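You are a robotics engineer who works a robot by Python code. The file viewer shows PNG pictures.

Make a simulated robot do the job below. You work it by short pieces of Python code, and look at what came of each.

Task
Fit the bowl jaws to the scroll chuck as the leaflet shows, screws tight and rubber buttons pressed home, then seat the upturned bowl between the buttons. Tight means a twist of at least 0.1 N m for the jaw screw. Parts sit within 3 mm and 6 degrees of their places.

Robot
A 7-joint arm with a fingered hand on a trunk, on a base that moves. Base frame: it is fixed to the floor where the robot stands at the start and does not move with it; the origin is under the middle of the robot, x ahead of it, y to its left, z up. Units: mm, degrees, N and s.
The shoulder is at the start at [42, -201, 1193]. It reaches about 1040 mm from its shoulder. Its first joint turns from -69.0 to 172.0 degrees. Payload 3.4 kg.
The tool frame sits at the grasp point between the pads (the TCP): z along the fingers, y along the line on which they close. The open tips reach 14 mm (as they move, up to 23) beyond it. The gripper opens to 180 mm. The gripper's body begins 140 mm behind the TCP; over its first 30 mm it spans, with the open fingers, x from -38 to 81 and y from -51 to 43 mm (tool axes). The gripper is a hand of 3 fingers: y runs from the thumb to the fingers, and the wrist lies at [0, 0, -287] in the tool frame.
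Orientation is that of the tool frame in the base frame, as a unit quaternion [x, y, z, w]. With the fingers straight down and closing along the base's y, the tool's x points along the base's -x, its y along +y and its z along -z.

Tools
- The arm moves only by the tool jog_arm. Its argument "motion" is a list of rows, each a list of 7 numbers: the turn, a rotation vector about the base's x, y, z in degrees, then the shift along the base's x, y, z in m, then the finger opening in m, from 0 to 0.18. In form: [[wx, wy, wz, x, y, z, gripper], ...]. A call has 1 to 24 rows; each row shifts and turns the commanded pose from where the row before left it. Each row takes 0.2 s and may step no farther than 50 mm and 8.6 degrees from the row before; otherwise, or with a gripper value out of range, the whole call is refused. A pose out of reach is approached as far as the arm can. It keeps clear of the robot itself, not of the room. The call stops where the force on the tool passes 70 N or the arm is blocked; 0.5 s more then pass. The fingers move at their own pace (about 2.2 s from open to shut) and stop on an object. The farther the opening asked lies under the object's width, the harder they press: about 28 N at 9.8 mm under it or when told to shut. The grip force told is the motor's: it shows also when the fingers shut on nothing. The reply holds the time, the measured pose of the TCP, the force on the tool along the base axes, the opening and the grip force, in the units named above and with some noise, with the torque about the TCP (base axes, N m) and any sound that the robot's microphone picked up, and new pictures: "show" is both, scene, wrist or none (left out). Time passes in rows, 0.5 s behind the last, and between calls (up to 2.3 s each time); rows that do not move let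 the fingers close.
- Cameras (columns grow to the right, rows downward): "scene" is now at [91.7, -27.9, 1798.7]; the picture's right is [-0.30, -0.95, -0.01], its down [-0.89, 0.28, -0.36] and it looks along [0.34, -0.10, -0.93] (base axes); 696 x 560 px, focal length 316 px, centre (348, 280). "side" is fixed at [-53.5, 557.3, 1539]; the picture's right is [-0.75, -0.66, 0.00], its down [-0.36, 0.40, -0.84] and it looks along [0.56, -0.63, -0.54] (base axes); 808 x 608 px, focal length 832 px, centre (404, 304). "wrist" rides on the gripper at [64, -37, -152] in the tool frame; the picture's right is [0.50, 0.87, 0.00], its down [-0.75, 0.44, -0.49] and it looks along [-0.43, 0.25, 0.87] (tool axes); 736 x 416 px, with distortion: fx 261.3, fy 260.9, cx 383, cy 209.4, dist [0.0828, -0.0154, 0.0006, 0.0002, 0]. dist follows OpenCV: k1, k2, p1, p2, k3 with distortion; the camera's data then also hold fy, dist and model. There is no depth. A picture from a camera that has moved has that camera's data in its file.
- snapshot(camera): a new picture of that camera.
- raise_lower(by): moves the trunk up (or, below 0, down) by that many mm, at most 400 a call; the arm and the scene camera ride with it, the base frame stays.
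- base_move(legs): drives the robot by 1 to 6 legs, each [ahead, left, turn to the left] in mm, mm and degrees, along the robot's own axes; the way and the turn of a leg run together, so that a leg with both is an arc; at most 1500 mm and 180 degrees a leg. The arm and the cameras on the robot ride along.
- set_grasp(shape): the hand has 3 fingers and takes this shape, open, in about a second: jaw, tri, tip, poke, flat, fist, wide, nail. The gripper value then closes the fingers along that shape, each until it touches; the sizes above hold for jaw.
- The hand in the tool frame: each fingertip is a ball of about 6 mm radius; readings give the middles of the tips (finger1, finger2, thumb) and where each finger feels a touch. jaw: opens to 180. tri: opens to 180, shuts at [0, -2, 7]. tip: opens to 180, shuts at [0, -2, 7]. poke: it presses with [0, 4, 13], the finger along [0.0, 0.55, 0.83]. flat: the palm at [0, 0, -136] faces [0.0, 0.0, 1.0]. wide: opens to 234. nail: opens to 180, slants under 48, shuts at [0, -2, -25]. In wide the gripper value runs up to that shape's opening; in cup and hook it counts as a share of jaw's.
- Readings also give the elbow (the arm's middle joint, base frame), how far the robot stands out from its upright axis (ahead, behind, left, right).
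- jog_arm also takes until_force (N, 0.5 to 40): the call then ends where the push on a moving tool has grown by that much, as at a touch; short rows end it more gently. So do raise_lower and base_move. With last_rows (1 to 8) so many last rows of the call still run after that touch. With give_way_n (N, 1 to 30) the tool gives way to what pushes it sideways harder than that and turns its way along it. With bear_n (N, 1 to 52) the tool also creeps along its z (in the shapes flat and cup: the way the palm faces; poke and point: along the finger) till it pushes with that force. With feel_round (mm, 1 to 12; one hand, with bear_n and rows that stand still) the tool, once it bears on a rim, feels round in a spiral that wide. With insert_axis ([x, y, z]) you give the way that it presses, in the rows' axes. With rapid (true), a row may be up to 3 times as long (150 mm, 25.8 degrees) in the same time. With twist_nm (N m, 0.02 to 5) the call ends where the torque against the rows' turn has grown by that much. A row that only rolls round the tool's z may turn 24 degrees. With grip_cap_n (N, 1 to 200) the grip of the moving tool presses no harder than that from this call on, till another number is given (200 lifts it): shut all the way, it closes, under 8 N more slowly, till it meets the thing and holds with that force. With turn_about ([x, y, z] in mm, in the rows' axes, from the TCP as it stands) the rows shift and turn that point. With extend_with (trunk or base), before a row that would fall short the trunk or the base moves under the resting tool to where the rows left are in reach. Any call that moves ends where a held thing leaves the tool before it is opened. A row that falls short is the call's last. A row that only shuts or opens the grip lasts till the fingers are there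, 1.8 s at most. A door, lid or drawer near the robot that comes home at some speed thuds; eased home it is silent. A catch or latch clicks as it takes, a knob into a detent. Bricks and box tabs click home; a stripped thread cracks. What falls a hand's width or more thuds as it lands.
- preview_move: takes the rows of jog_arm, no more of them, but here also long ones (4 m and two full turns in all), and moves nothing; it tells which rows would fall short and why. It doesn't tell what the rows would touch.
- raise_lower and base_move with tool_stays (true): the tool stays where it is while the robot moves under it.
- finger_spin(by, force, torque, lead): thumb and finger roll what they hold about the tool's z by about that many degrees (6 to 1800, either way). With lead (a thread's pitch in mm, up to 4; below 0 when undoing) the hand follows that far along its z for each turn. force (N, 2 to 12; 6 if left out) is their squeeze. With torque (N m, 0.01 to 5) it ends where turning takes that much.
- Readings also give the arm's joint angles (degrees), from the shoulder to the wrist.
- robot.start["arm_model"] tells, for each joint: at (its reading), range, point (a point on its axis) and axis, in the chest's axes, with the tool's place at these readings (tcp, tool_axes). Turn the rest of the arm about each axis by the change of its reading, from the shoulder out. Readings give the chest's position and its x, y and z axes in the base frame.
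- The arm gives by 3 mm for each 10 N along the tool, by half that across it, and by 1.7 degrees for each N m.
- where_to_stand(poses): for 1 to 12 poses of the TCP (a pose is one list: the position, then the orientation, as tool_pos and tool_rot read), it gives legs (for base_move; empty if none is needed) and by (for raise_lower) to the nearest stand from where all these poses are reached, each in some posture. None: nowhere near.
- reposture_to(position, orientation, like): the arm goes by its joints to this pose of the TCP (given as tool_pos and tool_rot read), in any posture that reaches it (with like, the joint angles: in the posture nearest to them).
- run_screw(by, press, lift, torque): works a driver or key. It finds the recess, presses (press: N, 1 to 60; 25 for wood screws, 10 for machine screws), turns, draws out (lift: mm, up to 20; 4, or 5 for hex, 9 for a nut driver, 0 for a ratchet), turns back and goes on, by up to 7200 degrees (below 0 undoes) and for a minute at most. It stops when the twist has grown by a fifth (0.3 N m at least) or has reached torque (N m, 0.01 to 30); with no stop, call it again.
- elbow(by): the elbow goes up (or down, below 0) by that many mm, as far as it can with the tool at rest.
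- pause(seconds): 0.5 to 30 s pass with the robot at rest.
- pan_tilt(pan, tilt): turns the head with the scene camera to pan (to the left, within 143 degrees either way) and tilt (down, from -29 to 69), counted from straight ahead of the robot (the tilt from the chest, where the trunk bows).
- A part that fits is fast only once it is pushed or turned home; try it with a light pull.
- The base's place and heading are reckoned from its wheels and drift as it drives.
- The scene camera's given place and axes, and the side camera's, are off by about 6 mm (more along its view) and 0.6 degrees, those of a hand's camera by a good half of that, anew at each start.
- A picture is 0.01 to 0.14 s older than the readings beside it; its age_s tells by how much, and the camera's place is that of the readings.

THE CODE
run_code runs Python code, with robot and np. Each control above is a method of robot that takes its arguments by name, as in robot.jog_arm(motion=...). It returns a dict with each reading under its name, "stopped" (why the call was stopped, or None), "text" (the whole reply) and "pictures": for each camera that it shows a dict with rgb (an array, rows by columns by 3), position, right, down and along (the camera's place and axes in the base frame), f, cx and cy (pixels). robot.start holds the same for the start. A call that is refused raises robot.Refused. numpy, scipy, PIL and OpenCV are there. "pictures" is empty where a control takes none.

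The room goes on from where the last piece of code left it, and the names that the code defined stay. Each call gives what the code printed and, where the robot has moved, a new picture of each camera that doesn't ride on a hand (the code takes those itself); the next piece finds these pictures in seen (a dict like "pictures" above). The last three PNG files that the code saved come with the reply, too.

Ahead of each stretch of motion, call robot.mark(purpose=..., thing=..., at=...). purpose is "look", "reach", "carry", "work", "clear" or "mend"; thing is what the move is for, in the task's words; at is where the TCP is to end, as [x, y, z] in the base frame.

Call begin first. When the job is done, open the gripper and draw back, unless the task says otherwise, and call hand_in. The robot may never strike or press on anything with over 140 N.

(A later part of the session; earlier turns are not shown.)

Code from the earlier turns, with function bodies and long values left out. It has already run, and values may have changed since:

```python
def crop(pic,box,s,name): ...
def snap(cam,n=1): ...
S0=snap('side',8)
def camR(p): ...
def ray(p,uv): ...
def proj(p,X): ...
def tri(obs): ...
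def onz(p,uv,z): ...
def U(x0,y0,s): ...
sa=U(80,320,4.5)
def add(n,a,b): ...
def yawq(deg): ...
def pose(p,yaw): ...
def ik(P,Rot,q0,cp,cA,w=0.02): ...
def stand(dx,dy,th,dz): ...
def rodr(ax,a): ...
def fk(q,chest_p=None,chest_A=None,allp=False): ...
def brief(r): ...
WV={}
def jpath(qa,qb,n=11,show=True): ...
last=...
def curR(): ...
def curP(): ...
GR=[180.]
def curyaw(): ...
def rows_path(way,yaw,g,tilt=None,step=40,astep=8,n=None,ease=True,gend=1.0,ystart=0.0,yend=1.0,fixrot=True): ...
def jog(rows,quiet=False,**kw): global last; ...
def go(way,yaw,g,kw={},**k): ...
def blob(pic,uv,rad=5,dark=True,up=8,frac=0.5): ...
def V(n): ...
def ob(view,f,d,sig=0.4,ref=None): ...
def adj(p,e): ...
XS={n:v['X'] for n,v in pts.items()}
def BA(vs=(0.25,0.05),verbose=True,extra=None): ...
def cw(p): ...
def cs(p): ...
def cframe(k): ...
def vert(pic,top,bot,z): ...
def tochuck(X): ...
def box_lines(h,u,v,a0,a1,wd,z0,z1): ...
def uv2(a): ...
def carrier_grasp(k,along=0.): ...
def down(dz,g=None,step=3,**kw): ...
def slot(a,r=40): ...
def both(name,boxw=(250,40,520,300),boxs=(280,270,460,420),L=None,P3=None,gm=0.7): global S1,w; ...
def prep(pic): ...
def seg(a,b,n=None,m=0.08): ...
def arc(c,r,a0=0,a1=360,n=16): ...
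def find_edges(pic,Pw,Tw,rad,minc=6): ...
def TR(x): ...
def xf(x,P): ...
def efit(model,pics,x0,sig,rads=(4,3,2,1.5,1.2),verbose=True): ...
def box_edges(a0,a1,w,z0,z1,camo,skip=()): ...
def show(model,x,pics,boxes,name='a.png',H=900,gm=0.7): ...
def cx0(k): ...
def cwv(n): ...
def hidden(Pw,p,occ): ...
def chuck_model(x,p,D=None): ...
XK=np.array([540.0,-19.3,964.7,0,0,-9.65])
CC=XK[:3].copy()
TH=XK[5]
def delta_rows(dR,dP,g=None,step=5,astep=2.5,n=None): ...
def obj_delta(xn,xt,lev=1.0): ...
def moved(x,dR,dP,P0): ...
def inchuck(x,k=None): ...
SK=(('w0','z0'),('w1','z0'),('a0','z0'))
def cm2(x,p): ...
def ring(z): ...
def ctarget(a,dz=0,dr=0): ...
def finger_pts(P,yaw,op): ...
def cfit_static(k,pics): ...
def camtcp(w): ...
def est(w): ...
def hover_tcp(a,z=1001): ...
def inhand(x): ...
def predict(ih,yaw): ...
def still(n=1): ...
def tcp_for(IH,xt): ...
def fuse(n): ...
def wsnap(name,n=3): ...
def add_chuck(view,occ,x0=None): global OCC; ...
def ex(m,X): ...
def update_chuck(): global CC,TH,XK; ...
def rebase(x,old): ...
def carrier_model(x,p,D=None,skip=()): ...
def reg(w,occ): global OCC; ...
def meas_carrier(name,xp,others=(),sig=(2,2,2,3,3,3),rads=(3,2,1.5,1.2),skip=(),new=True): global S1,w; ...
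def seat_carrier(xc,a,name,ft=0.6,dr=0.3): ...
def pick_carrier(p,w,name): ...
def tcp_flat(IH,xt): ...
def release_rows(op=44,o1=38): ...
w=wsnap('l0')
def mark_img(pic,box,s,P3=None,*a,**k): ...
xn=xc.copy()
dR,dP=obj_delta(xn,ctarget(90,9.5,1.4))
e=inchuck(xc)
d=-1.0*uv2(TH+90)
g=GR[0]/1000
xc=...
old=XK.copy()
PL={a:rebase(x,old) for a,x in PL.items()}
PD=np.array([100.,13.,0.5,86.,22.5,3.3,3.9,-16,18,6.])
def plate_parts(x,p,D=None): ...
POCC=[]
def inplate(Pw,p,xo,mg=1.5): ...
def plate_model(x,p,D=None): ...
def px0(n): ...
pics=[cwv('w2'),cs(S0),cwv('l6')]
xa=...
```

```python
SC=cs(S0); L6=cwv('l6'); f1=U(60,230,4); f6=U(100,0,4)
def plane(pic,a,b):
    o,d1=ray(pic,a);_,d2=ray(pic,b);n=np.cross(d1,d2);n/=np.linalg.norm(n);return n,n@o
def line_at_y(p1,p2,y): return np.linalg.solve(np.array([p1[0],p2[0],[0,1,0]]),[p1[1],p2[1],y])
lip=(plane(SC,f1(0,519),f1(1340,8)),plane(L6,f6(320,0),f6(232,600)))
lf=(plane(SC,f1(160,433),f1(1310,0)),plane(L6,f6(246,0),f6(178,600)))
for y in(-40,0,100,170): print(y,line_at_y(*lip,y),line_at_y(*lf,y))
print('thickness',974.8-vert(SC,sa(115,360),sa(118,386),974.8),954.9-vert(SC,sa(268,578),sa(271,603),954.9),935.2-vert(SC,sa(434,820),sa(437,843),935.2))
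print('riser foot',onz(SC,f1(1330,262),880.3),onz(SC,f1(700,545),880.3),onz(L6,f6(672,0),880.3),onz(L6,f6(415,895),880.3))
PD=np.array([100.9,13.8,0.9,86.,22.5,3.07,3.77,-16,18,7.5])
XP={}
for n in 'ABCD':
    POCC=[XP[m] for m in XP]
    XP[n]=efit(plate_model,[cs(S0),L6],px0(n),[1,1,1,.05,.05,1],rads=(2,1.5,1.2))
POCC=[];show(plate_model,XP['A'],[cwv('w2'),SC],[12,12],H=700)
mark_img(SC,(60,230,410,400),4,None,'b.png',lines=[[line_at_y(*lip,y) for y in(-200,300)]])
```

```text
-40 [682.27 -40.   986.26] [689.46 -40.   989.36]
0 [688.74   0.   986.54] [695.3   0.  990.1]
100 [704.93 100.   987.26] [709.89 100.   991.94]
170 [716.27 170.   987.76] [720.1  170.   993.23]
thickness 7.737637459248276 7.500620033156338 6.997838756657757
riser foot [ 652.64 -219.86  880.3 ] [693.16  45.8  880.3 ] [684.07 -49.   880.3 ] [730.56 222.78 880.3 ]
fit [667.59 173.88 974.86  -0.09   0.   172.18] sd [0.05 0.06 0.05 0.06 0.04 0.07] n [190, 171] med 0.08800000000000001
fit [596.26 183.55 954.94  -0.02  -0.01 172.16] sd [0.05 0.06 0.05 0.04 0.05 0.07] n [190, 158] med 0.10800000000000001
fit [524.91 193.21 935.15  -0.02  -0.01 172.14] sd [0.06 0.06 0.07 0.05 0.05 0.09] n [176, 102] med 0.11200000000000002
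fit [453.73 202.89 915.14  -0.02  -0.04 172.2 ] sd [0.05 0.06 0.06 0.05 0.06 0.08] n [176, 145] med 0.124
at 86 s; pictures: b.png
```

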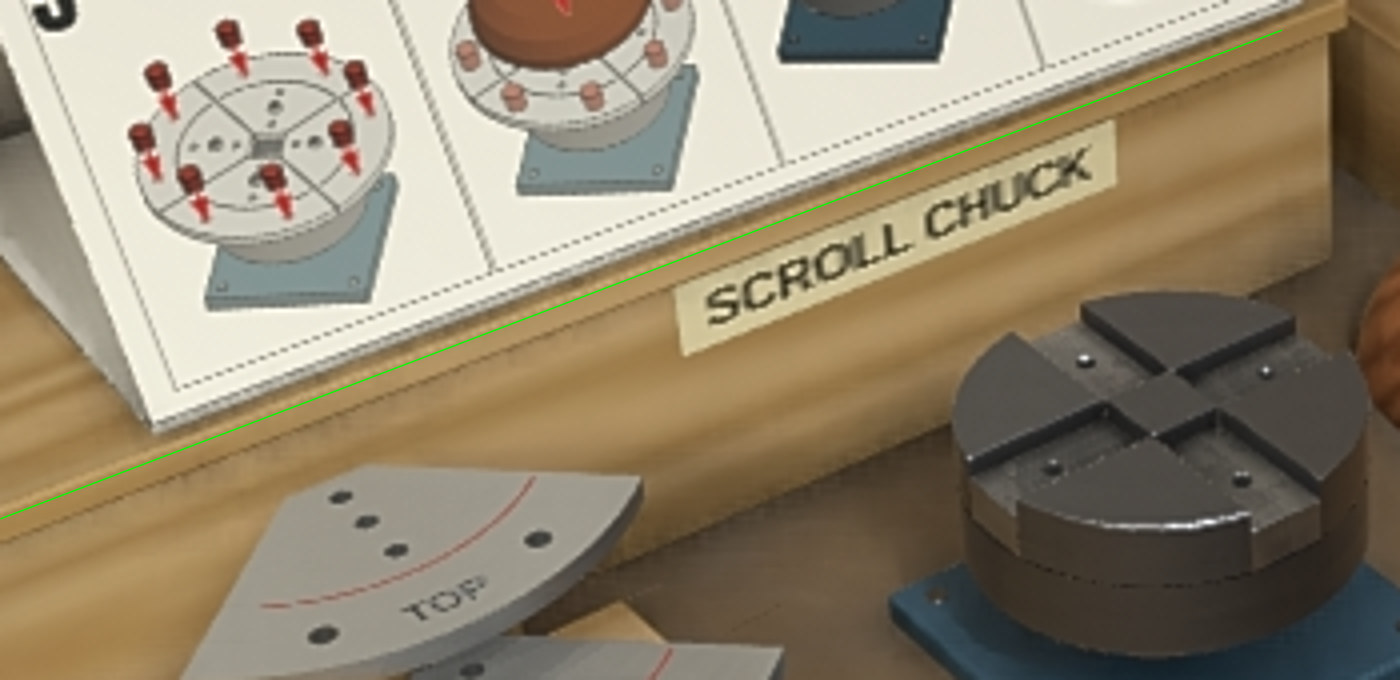

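```python
def plate_grasp(x,t=69,z=0):
    P_=x[:3]+(t-40)*uv2(x[5]); P_[2]+=3.0+z; return P_,x[5]-90
p,y=plate_grasp(XP['A'],69,26); print(p,y)
rows=rows_path([[575,85,1035],[p[0]-8,p[1]-10,1022],p],y,114,step=26,gend=0.7)
print(robot.preview_move(motion=rows+[[0,0,0,0.004,0,-0.028,0.114]])['text'])
robot.mark(purpose='reach',thing='bowl jaw plate',at=[float(p[0]),float(p[1]),978])
jog(rows+[[0,0,0,0,0,0,0.114]])
w=wsnap('a0'); POCC=[]; xa=efit(plate_model,[cw(w)],XP['A'],[1,1,.3,.05,.05,1],rads=(3,2,1.5,1.2)); print(est(w))
tp=[curP()+curR().apply(t) for t in last['fingertips']]
mark_img(cw(w),(150,20,600,350),3,plate_model(XP['A'],cw(w))[0],'a.png',[(t-[0,0,26],6) for t in tp])
mark_img(cs(snap('side',3)),(60,200,300,420),5,None,'b.png',[(t,6) for t in tp])
```

```text
[ 638.86  177.82 1003.86] 82.17944044164372
every row is in reach
fingertips at the last pose, as now bent (base frame): [[619.0, 146.0, 968.0], [628.0, 215.0, 968.0], [684.0, 172.0, 968.0]]
tool_pos: [642.2, 178.0, 1002.8] | contact_force: [0.5, 0.2, 0.9] | wrist_torque: [0.02, 0.01, 0.0] | opening: 112.1 | finger_force: 0.1 | fingertips: [[53.3, 32.3, 6.8], [-54.9, 32.2, 6.6], [-0.7, -63.6, 6.9]] | joint angles: [94.2, -2.7, -104.3, 50.2, -77.9, 81.6, 59.5] | rpy [ 0.24  0.1  81.97]
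   >> joints allow a turn about the tool's z of: [110.0, -230.0]
fit [668.36 174.01 974.78  -0.1   -0.01 172.27] sd [0.03 0.06 0.12 0.05 0.05 0.06] n [185] med 0.144
[ 642.45  177.87 1002.85]
at 88 s; pictures: scene, side, a.png, b.png
```

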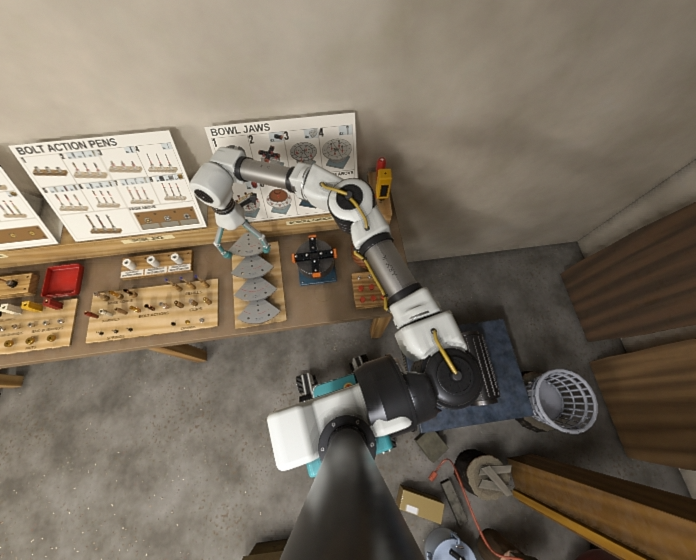

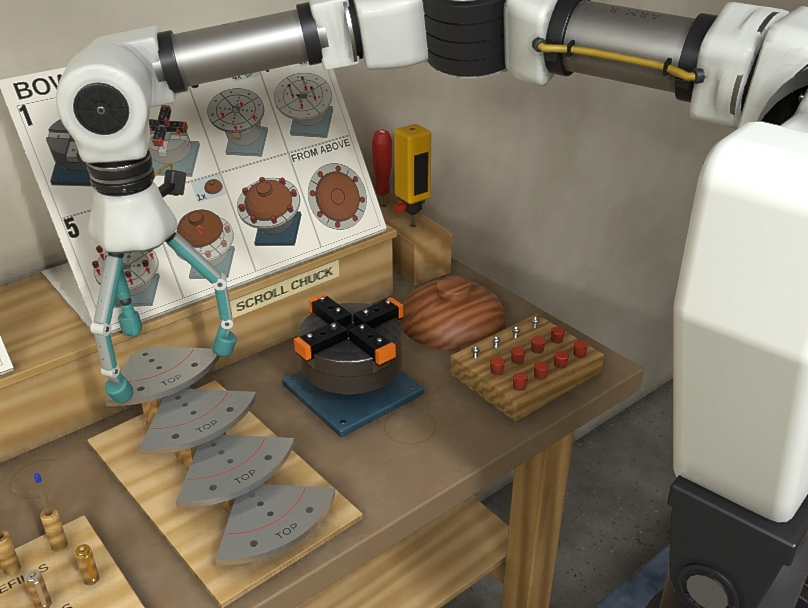

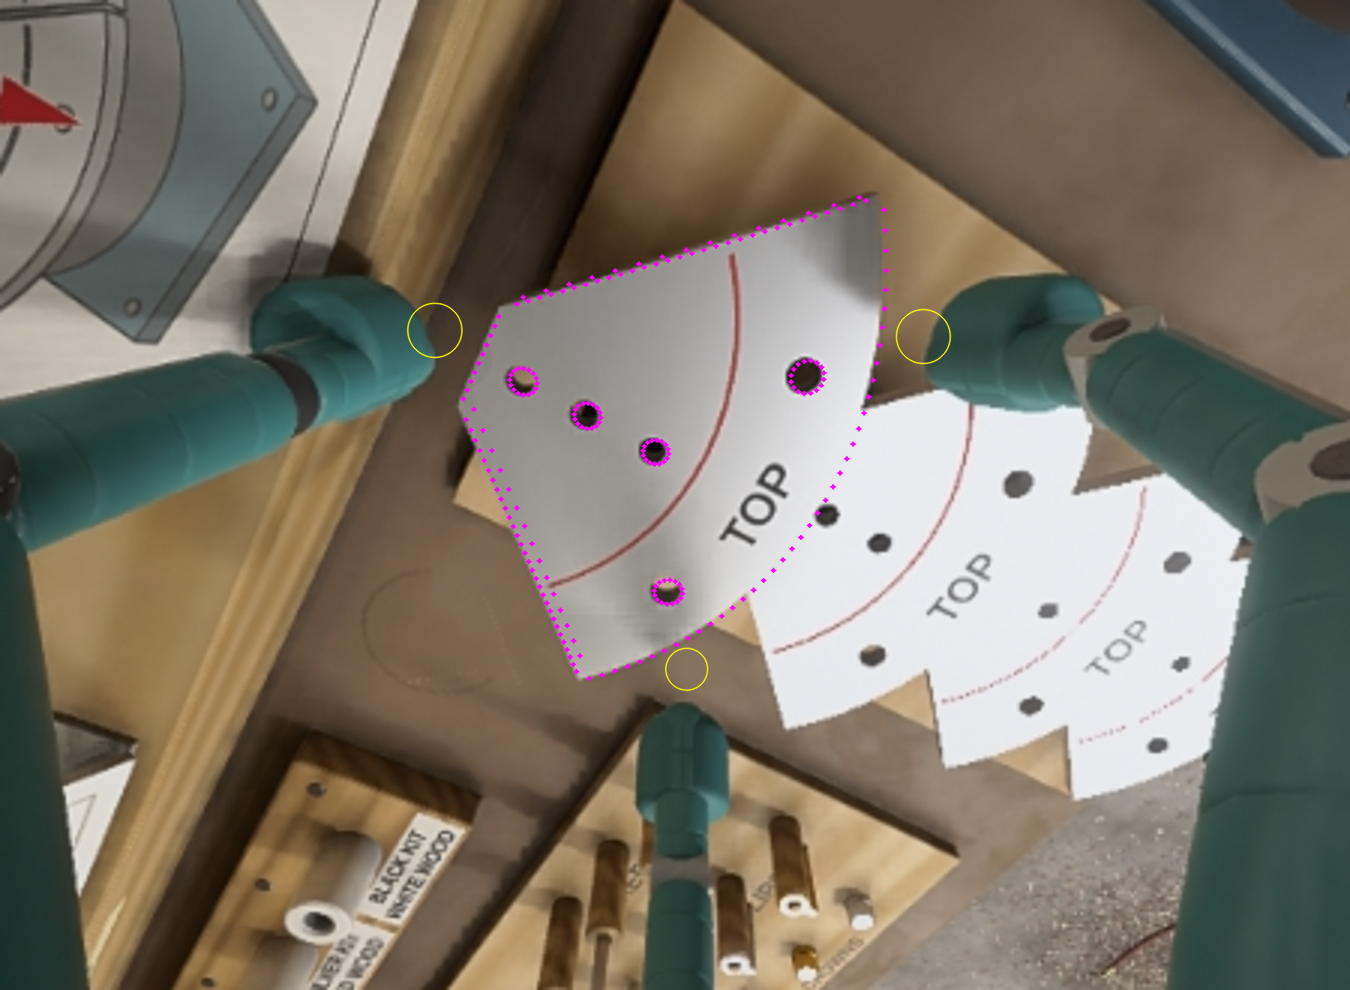

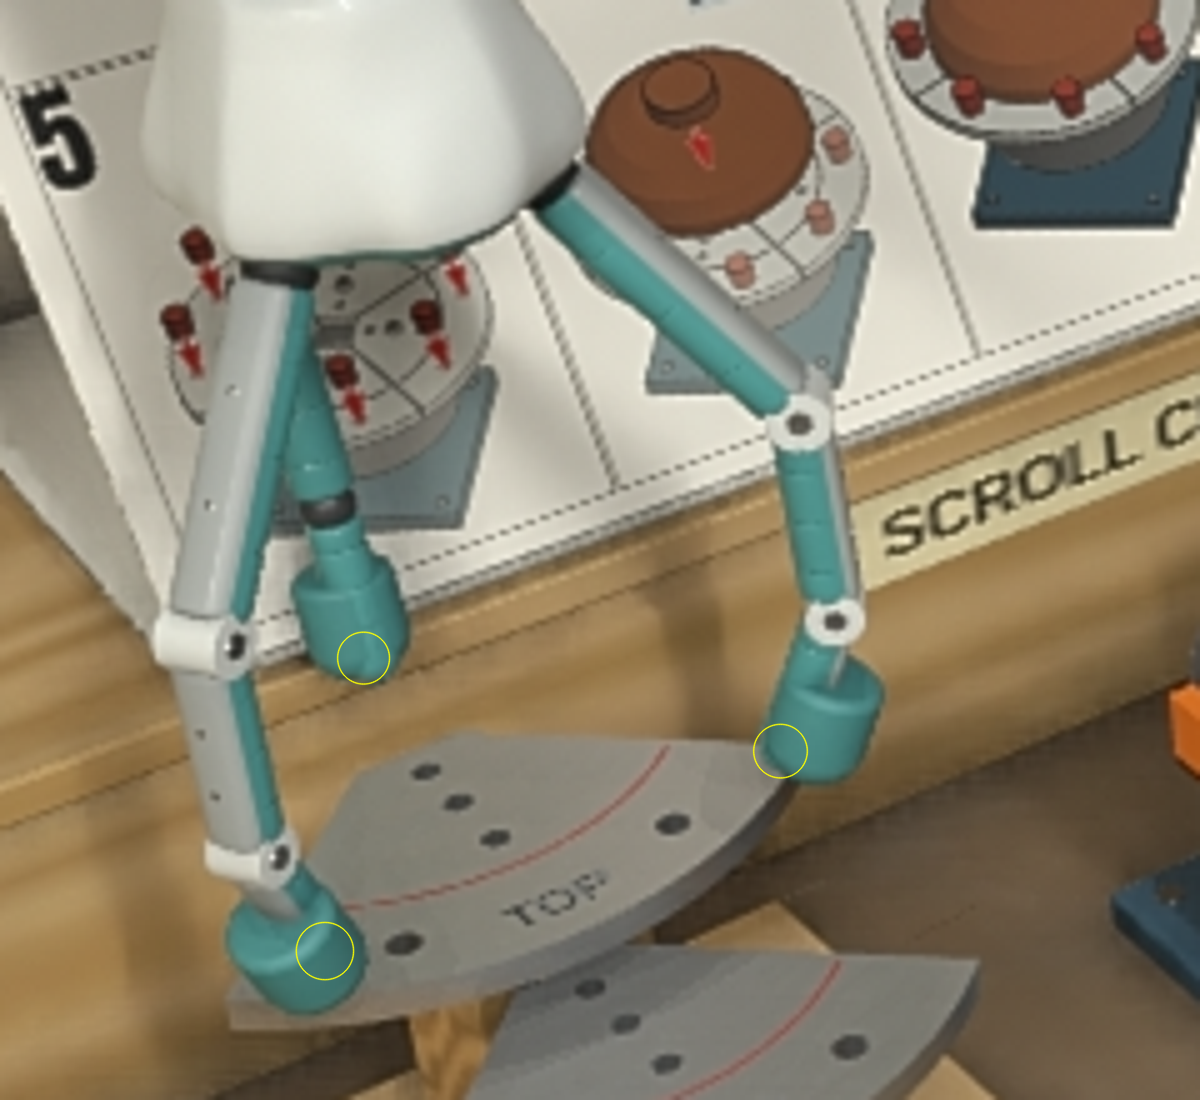

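```python
def wait(s=0.5):
    global last
    last=robot.pause(seconds=s); brief(last); return last
wait(0.6); w=wsnap('a1'); xa=efit(plate_model,[cw(w)],XP['A'],[1,1,.3,.05,.05,1],rads=(3,2,1.5,1.2)); print(est(w), est(w)-xa[:3], last['chest position'])
```

```text
tool_pos: [642.0, 178.1, 1002.8] | contact_force: [-0.3, -0.8, -0.9] | wrist_torque: [0.08, 0.02, 0.01] | opening: 112.1 | finger_force: 0.1 | fingertips: [[53.3, 32.3, 6.8], [-54.9, 32.2, 6.6], [-0.7, -63.6, 6.9]] | joint angles: [94.2, -2.6, -104.3, 50.4, -78.0, 81.4, 59.7] | rpy [ 0.08  0.09 81.97]
   >> mean force: [-0.32, -0.26, -0.4]
fit [667.71 174.12 974.76  -0.09  -0.   172.28] sd [0.03 0.06 0.13 0.05 0.05 0.06] n [184] med 0.15200000000000002
[ 641.98  177.96 1002.85] [-25.73   3.84  28.08] [47.3, 32.5, 1322.6]
at 88 s; pictures: scene, side
```

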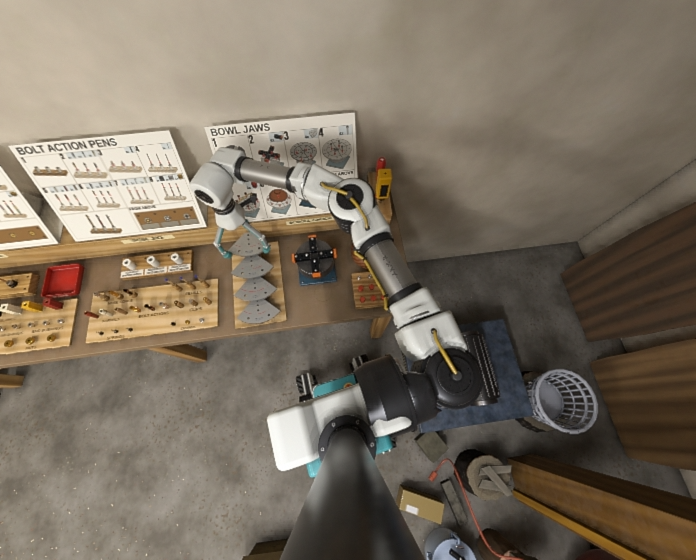

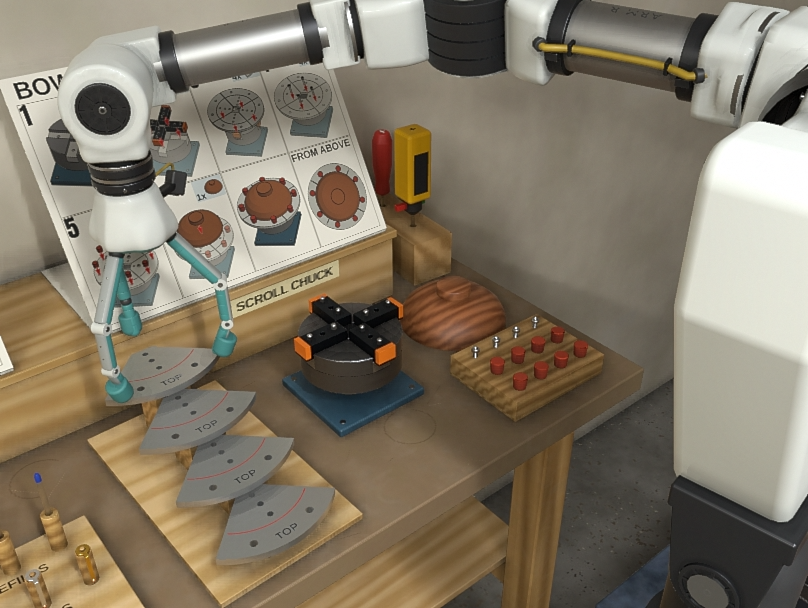

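```python
S2=snap('side',10)
g=0.114
r=jog([[0,0,0.1,-0.0012,0,-0.004,g]]*2+[[0,0,0,0,0,-0.0042,g]]*4+[[0,0,0,0,0,0,g]],until_force=3)
w=wsnap('a2'); xa=efit(plate_model,[cw(w)],XP['A'],[1,1,.5,.05,.05,1],rads=(3,2,1.5,1.2)); print(est(w), est(w)-xa[:3])
tp=[curP()+curR().apply(t) for t in last['fingertips']]
mark_img(cw(w),(150,20,600,350),3,plate_model(xa,cw(w))[0],'a.png',[(t,6) for t in tp])
mark_img(cs(snap('side',3)),(60,240,300,460),5,None,'b.png',[(t,6) for t in tp])
```

```text
tool_pos: [637.7, 178.0, 978.2] | contact_force: [-0.2, -0.1, 0.7] | wrist_torque: [0.01, 0.03, 0.0] | opening: 112.1 | finger_force: 0.1 | fingertips: [[53.3, 32.3, 6.8], [-54.9, 32.2, 6.6], [-0.7, -63.6, 6.9]] | joint angles: [92.3, -2.6, -105.1, 50.7, -79.0, 79.6, 59.6] | rpy [ 0.08  0.09 82.46]
   >> joints allow a turn about the tool's z of: [110.0, -230.0]
fit [666.43 174.39 974.7   -0.09  -0.01 172.16] sd [0.03 0.05 0.1  0.05 0.05 0.05] n [173] med 0.148
[637.64 178.15 978.32] [-28.79   3.76   3.63]
at 90 s; pictures: scene, side, a.png, b.png
```

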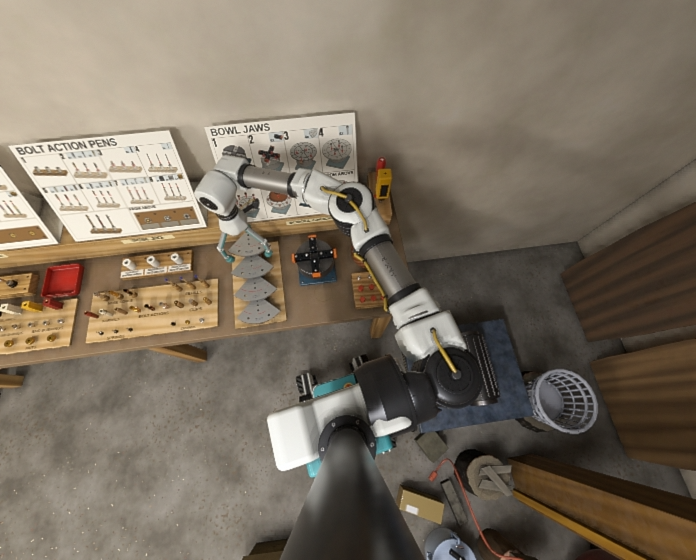

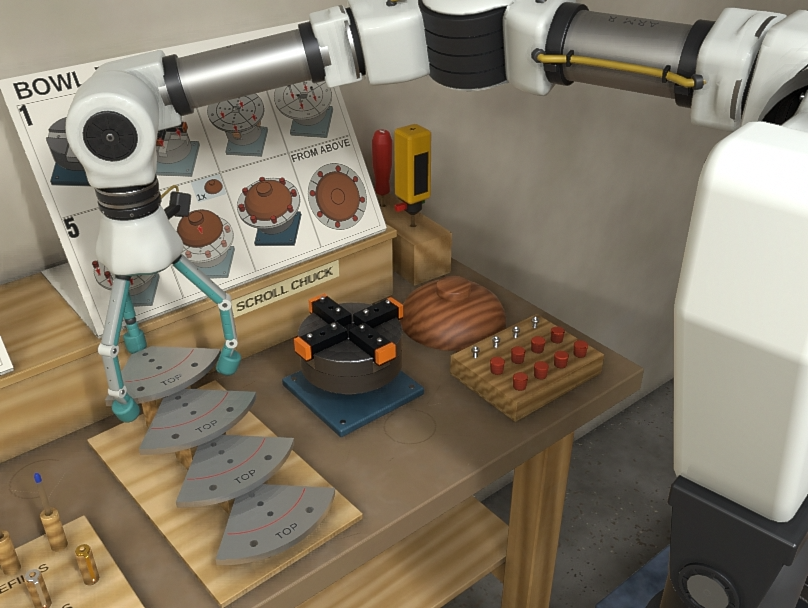

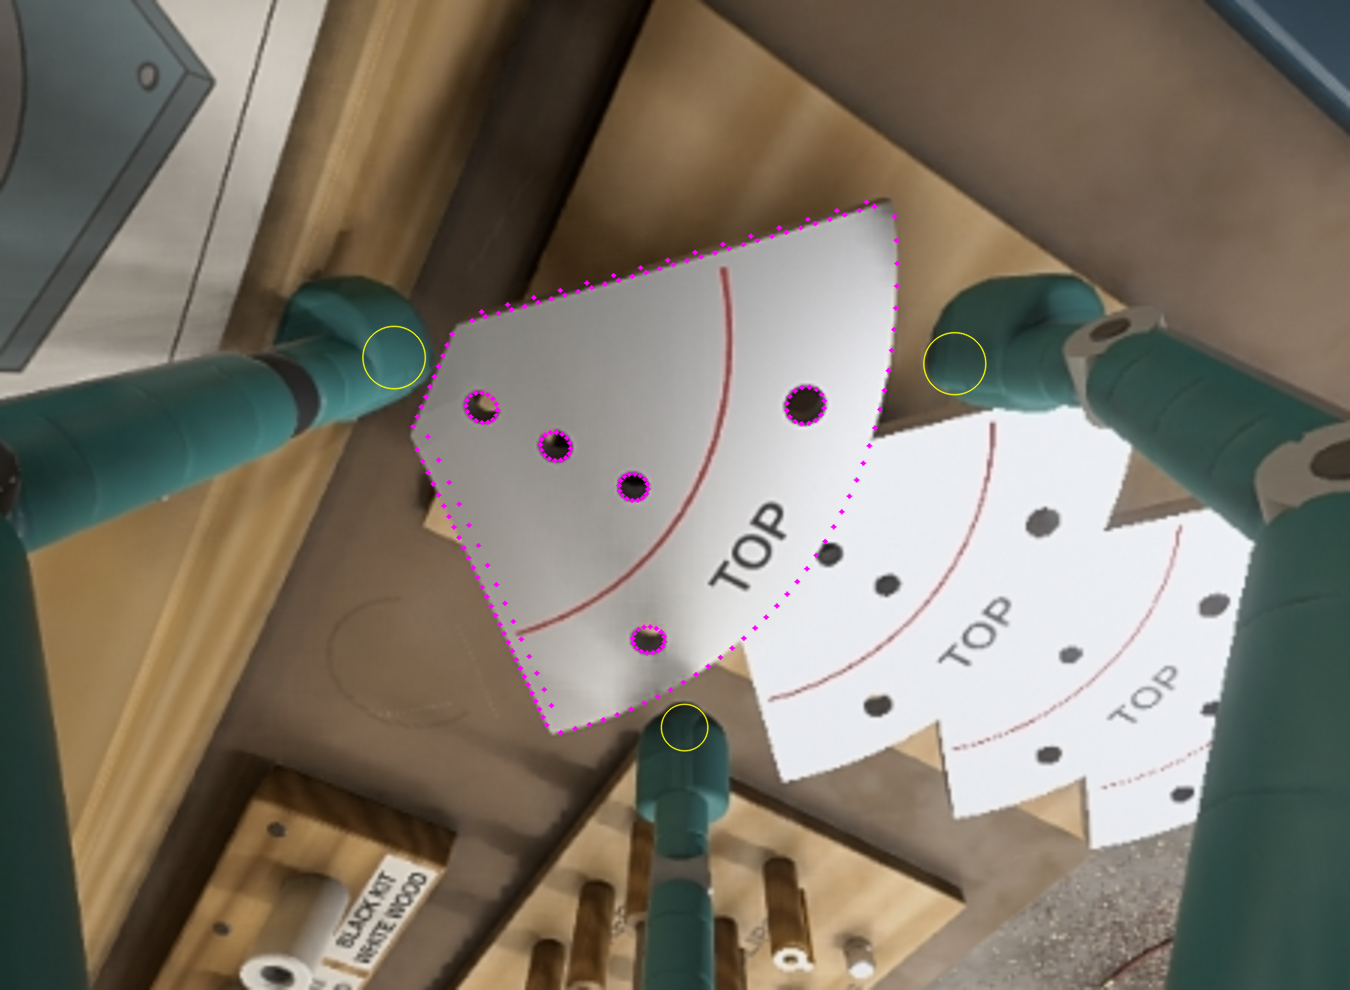

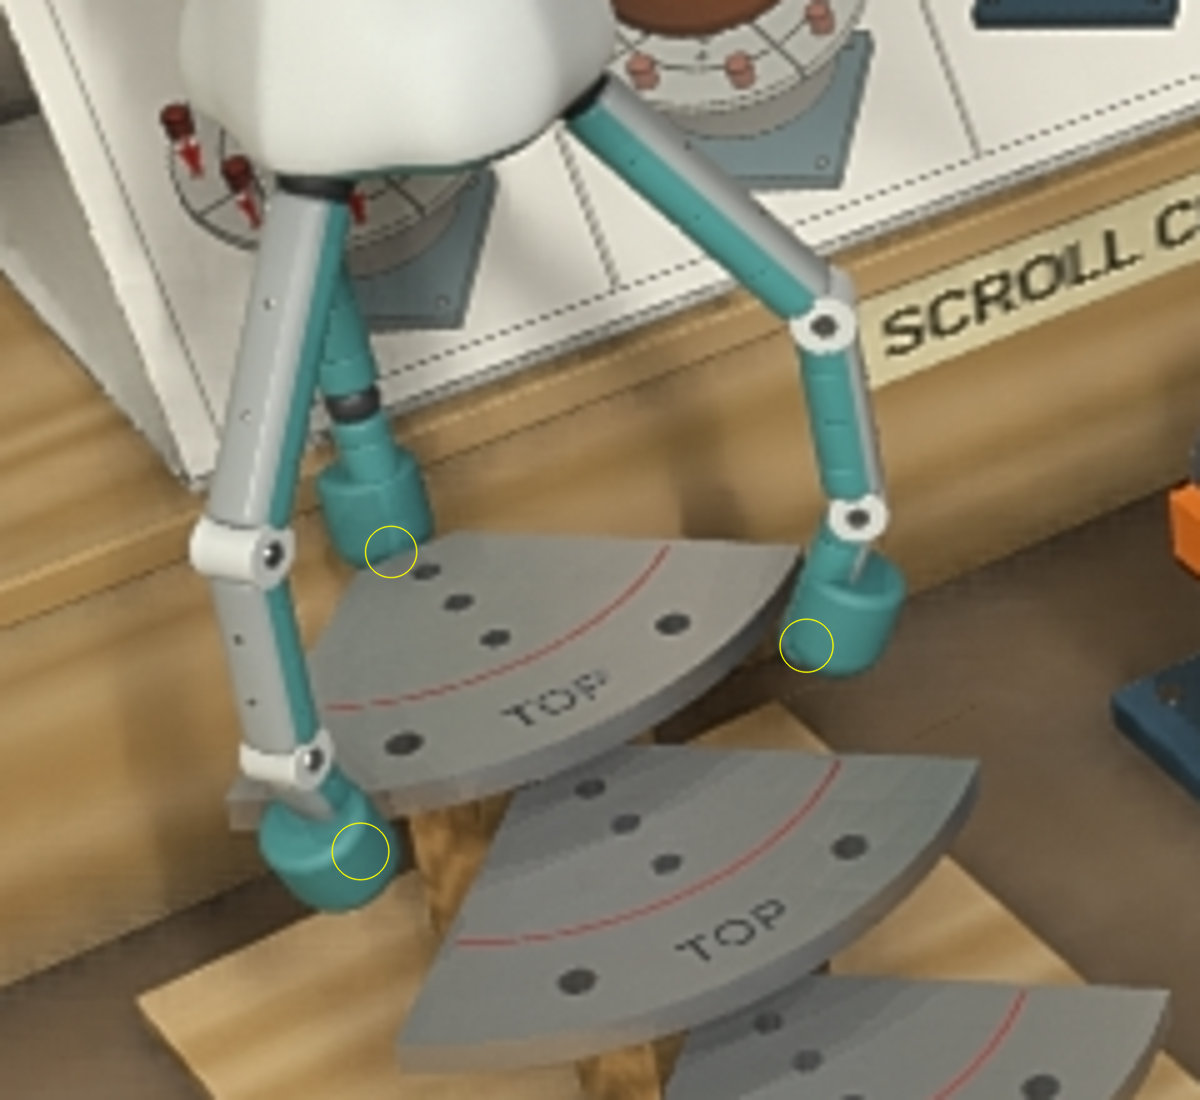

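```python
def close_plate(x,sh=2.4,dz=0,op=96):
    d=-sh*uv2(x[5])
    return jog([[0,0,0,d[0]*0.6/1000,d[1]*0.6/1000,dz/1000,0.109],[0,0,0,d[0]*0.4/1000,d[1]*0.4/1000,0,0.105],[0,0,0,0,0,0,op/1000],[0,0,0,0,0,0,op/1000],[0,0,0,0,0,0,op/1000]])
close_plate(xa,2.4,-0.7)
w=wsnap('a3'); S1=snap('side',3); xa=efit(plate_model,[cw(w),cs(S1)],XP['A'],[2,2,1,1,1,2],rads=(5,3,2,1.5,1.2)); print(est(w), est(w)-xa[:3])
show(plate_model,xa,[cw(w),cs(S1)],[25,20],H=750)
```

```text
tool_pos: [642.1, 177.5, 977.9] | contact_force: [-0.3, -0.6, 0.7] | wrist_torque: [0.01, 0.01, 0.0] | opening: 96.8 | finger_force: 6.8 | fingertips: [[45.9, 26.4, 6.7], [-46.4, 26.9, 6.9], [-0.4, -57.4, 6.8]] | joint angles: [92.2, -2.7, -105.1, 50.2, -78.9, 79.7, 59.2] | rpy [ 0.24  0.1  82.46]
   >> mean force: [0.36, -0.09, -0.12] / touch: [[43.7, 23.4, 7.8], [-45.4, 22.8, 6.9], [-0.3, -53.2, 7.1]] / joints allow a turn about the tool's z of: [110.0, -230.0]
fit [668.95 174.7  974.24  -0.21  -0.01 170.45] sd [0.04 0.04 0.07 0.08 0.11 0.05] n [167, 152] med 0.13999999999999999
[641.93 177.27 977.98] [-27.02   2.57   3.74]
at 92 s; pictures: scene, side, a.png
```

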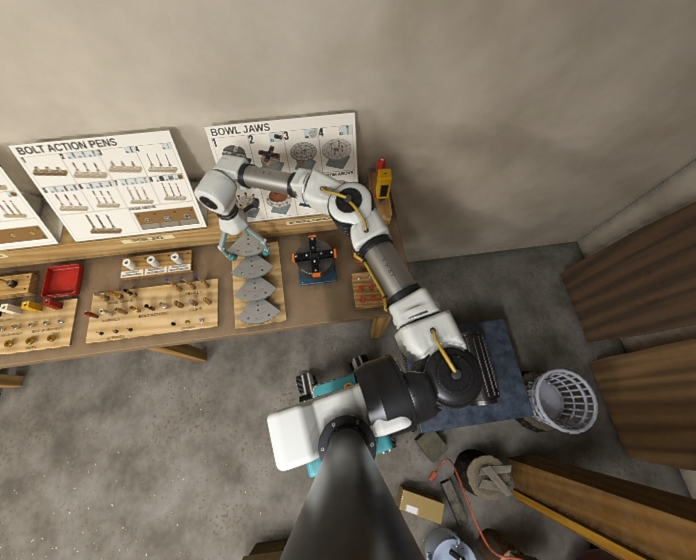

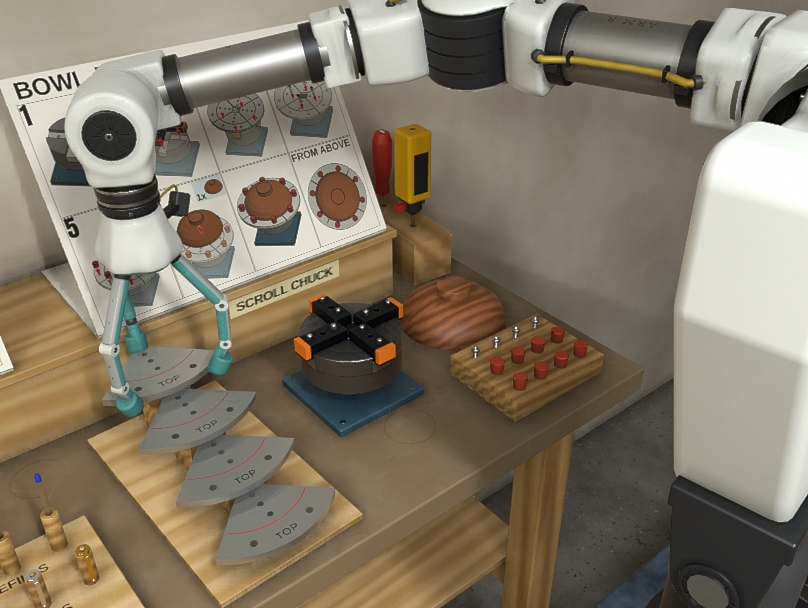

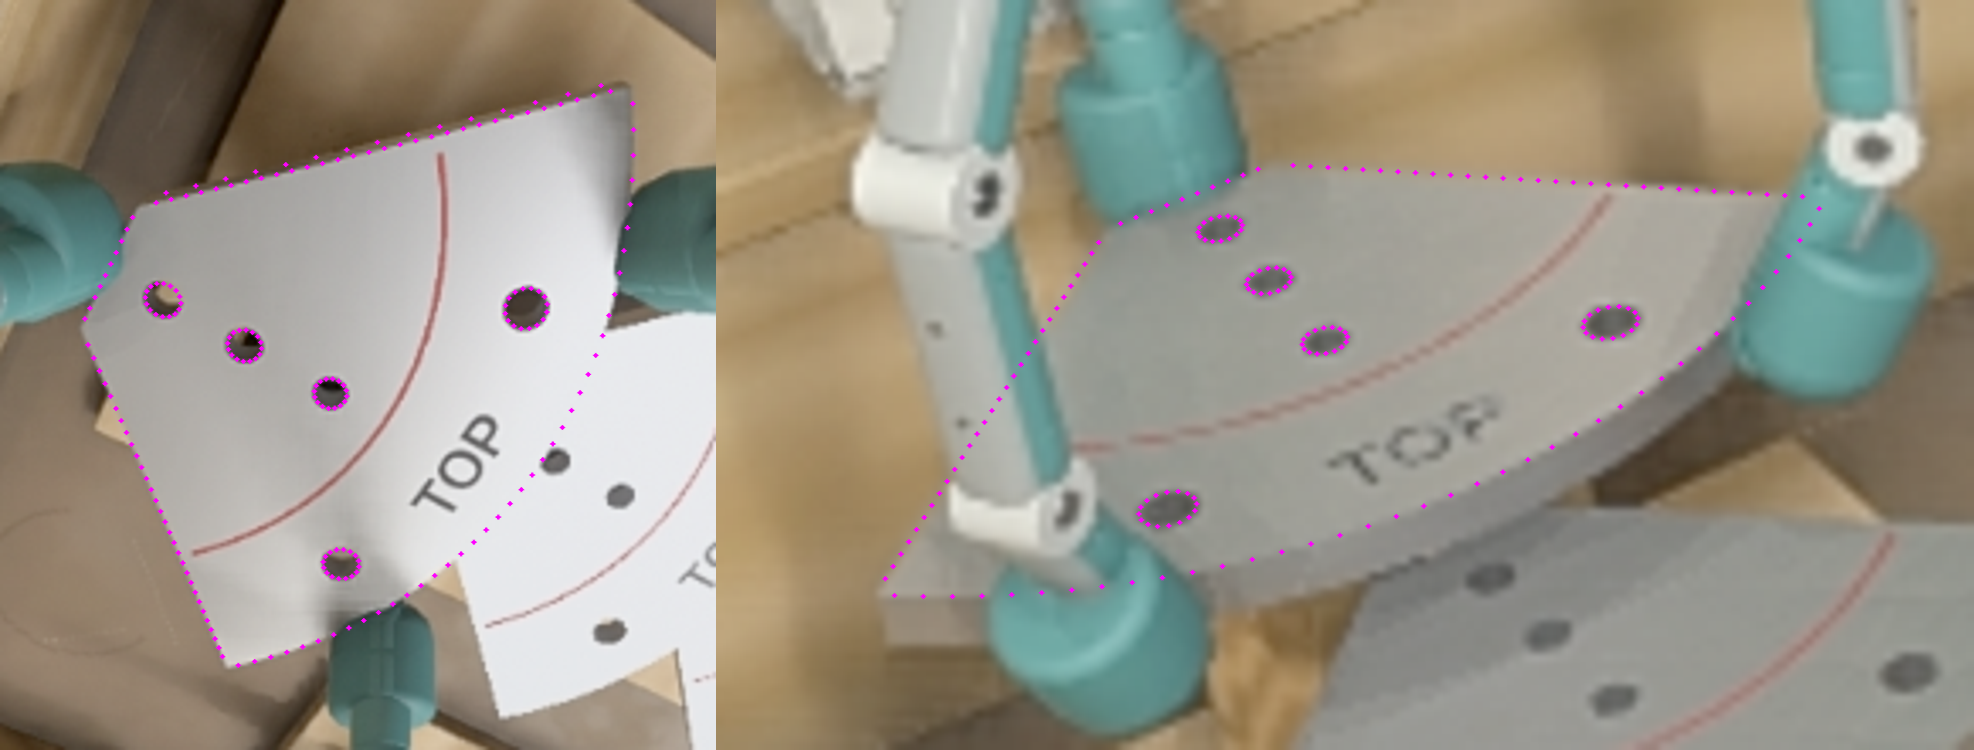

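```python
robot.mark(purpose='carry',thing='bowl jaw plate',at=[606,-32,996])
jog([[0,0,0,0,0,0,0.091],[0,0,0,0,0,0.003,0.091],[0,0,0,0,0,0.007,0.091],[0,0,0,-0.002,0,0.010,0.091]])
w=wsnap('a4'); S1=snap('side',3); xa=efit(plate_model,[cw(w),cs(S1)],xa+[-2,0,20,0,0,0],[2,2,2,2,2,2],rads=(5,3,2,1.5,1.2)); IH=inhand(xa); print(IH[0])
def cocc(xs): return [(o,[-29,-14,-20],[34,14,6]) for o in xs]
RW={n:reg(WV[n],cocc(o))[0] for n,o in [('n5',[PL[180]]),('r4',[PL[180],PL[270]]),('f7',[PL[180],PL[270],PL[0]]),('l6',list(PL.values()))]}
for a,vs in [(180,['n5','r4','f7','l6']),(270,['r4','f7','l6']),(0,['f7','l6']),(90,['l6'])]:
    oc=[(o,[-27,-12.5,-20],[32,12.5,1]) for b,o in PL.items() if b!=a]
    def m(x,p):
        P_,T_,v=carrier_model(x,p,skip=SK); return P_,T_,v&~hidden(P_,p,oc)&(P_[:,2]>CC[2]+8)
    x=efit(m,[RW[n] for n in vs]+[cs(S2)],ctarget(a),[1,1,.15,.01,.01,1],rads=(2,1.5,1.2),verbose=False); print(a,inchuck(x),inchuck(PL[a])); PL[a]=x
pins=lambda x:xf(x,np.array([[-16,0,5.5],[18,0,5.5],[0,0,0]]))
PP=np.vstack([pins(x) for x in PL.values()])
a=mark_img(cs(S2),(290,290,410,370),10,PP,'a.png',gamma=0.6); mark_img(RW['l6'],(295,0,505,210),6,PP,'b.png',gamma=0.6)
```

```text
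tool_pos: [637.9, 177.3, 998.1] | contact_force: [-1.6, -0.1, -2.9] | wrist_torque: [-0.03, 0.0, 0.01] | opening: 95.6 | finger_force: 12.7 | fingertips: [[44.5, 26.2, 6.6], [-44.5, 26.2, 7.5], [-0.2, -58.5, 7.5]] | joint angles: [93.8, -2.2, -104.3, 51.5, -78.4, 80.9, 59.9] | rpy [ 0.08  0.09 82.46]
   >> touch: [[42.9, 22.7, 7.0], [-43.1, 23.6, 6.7], [-0.4, -54.7, 6.2]] / joints allow a turn about the tool's z of: [110.0, -230.0]
fit [666.26 174.43 994.1   -0.15  -0.12 171.36] sd [0.04 0.04 0.06 0.08 0.11 0.05] n [165, 143] med 0.148
[ -0.89 -28.5    3.96]
180 [40.42  0.2  20.16 -0.    0.   -0.19] [40.29  0.14 20.2  -0.5  -0.34 -0.16]
270 [39.95 -0.14 19.97 -0.   -0.   -0.8 ] [40.19 -0.06 19.56 -0.47 -0.36 -0.44]
0 [39.97 -0.05 19.5   0.   -0.   -0.57] [39.56  0.21 19.64 -0.72 -1.32 -0.71]
90 [39.72  0.59 20.03 -0.   -0.    0.45] [39.64  0.57 20.13 -0.33 -0.19  0.55]
at 93 s; pictures: scene, side, a.png, b.png
```

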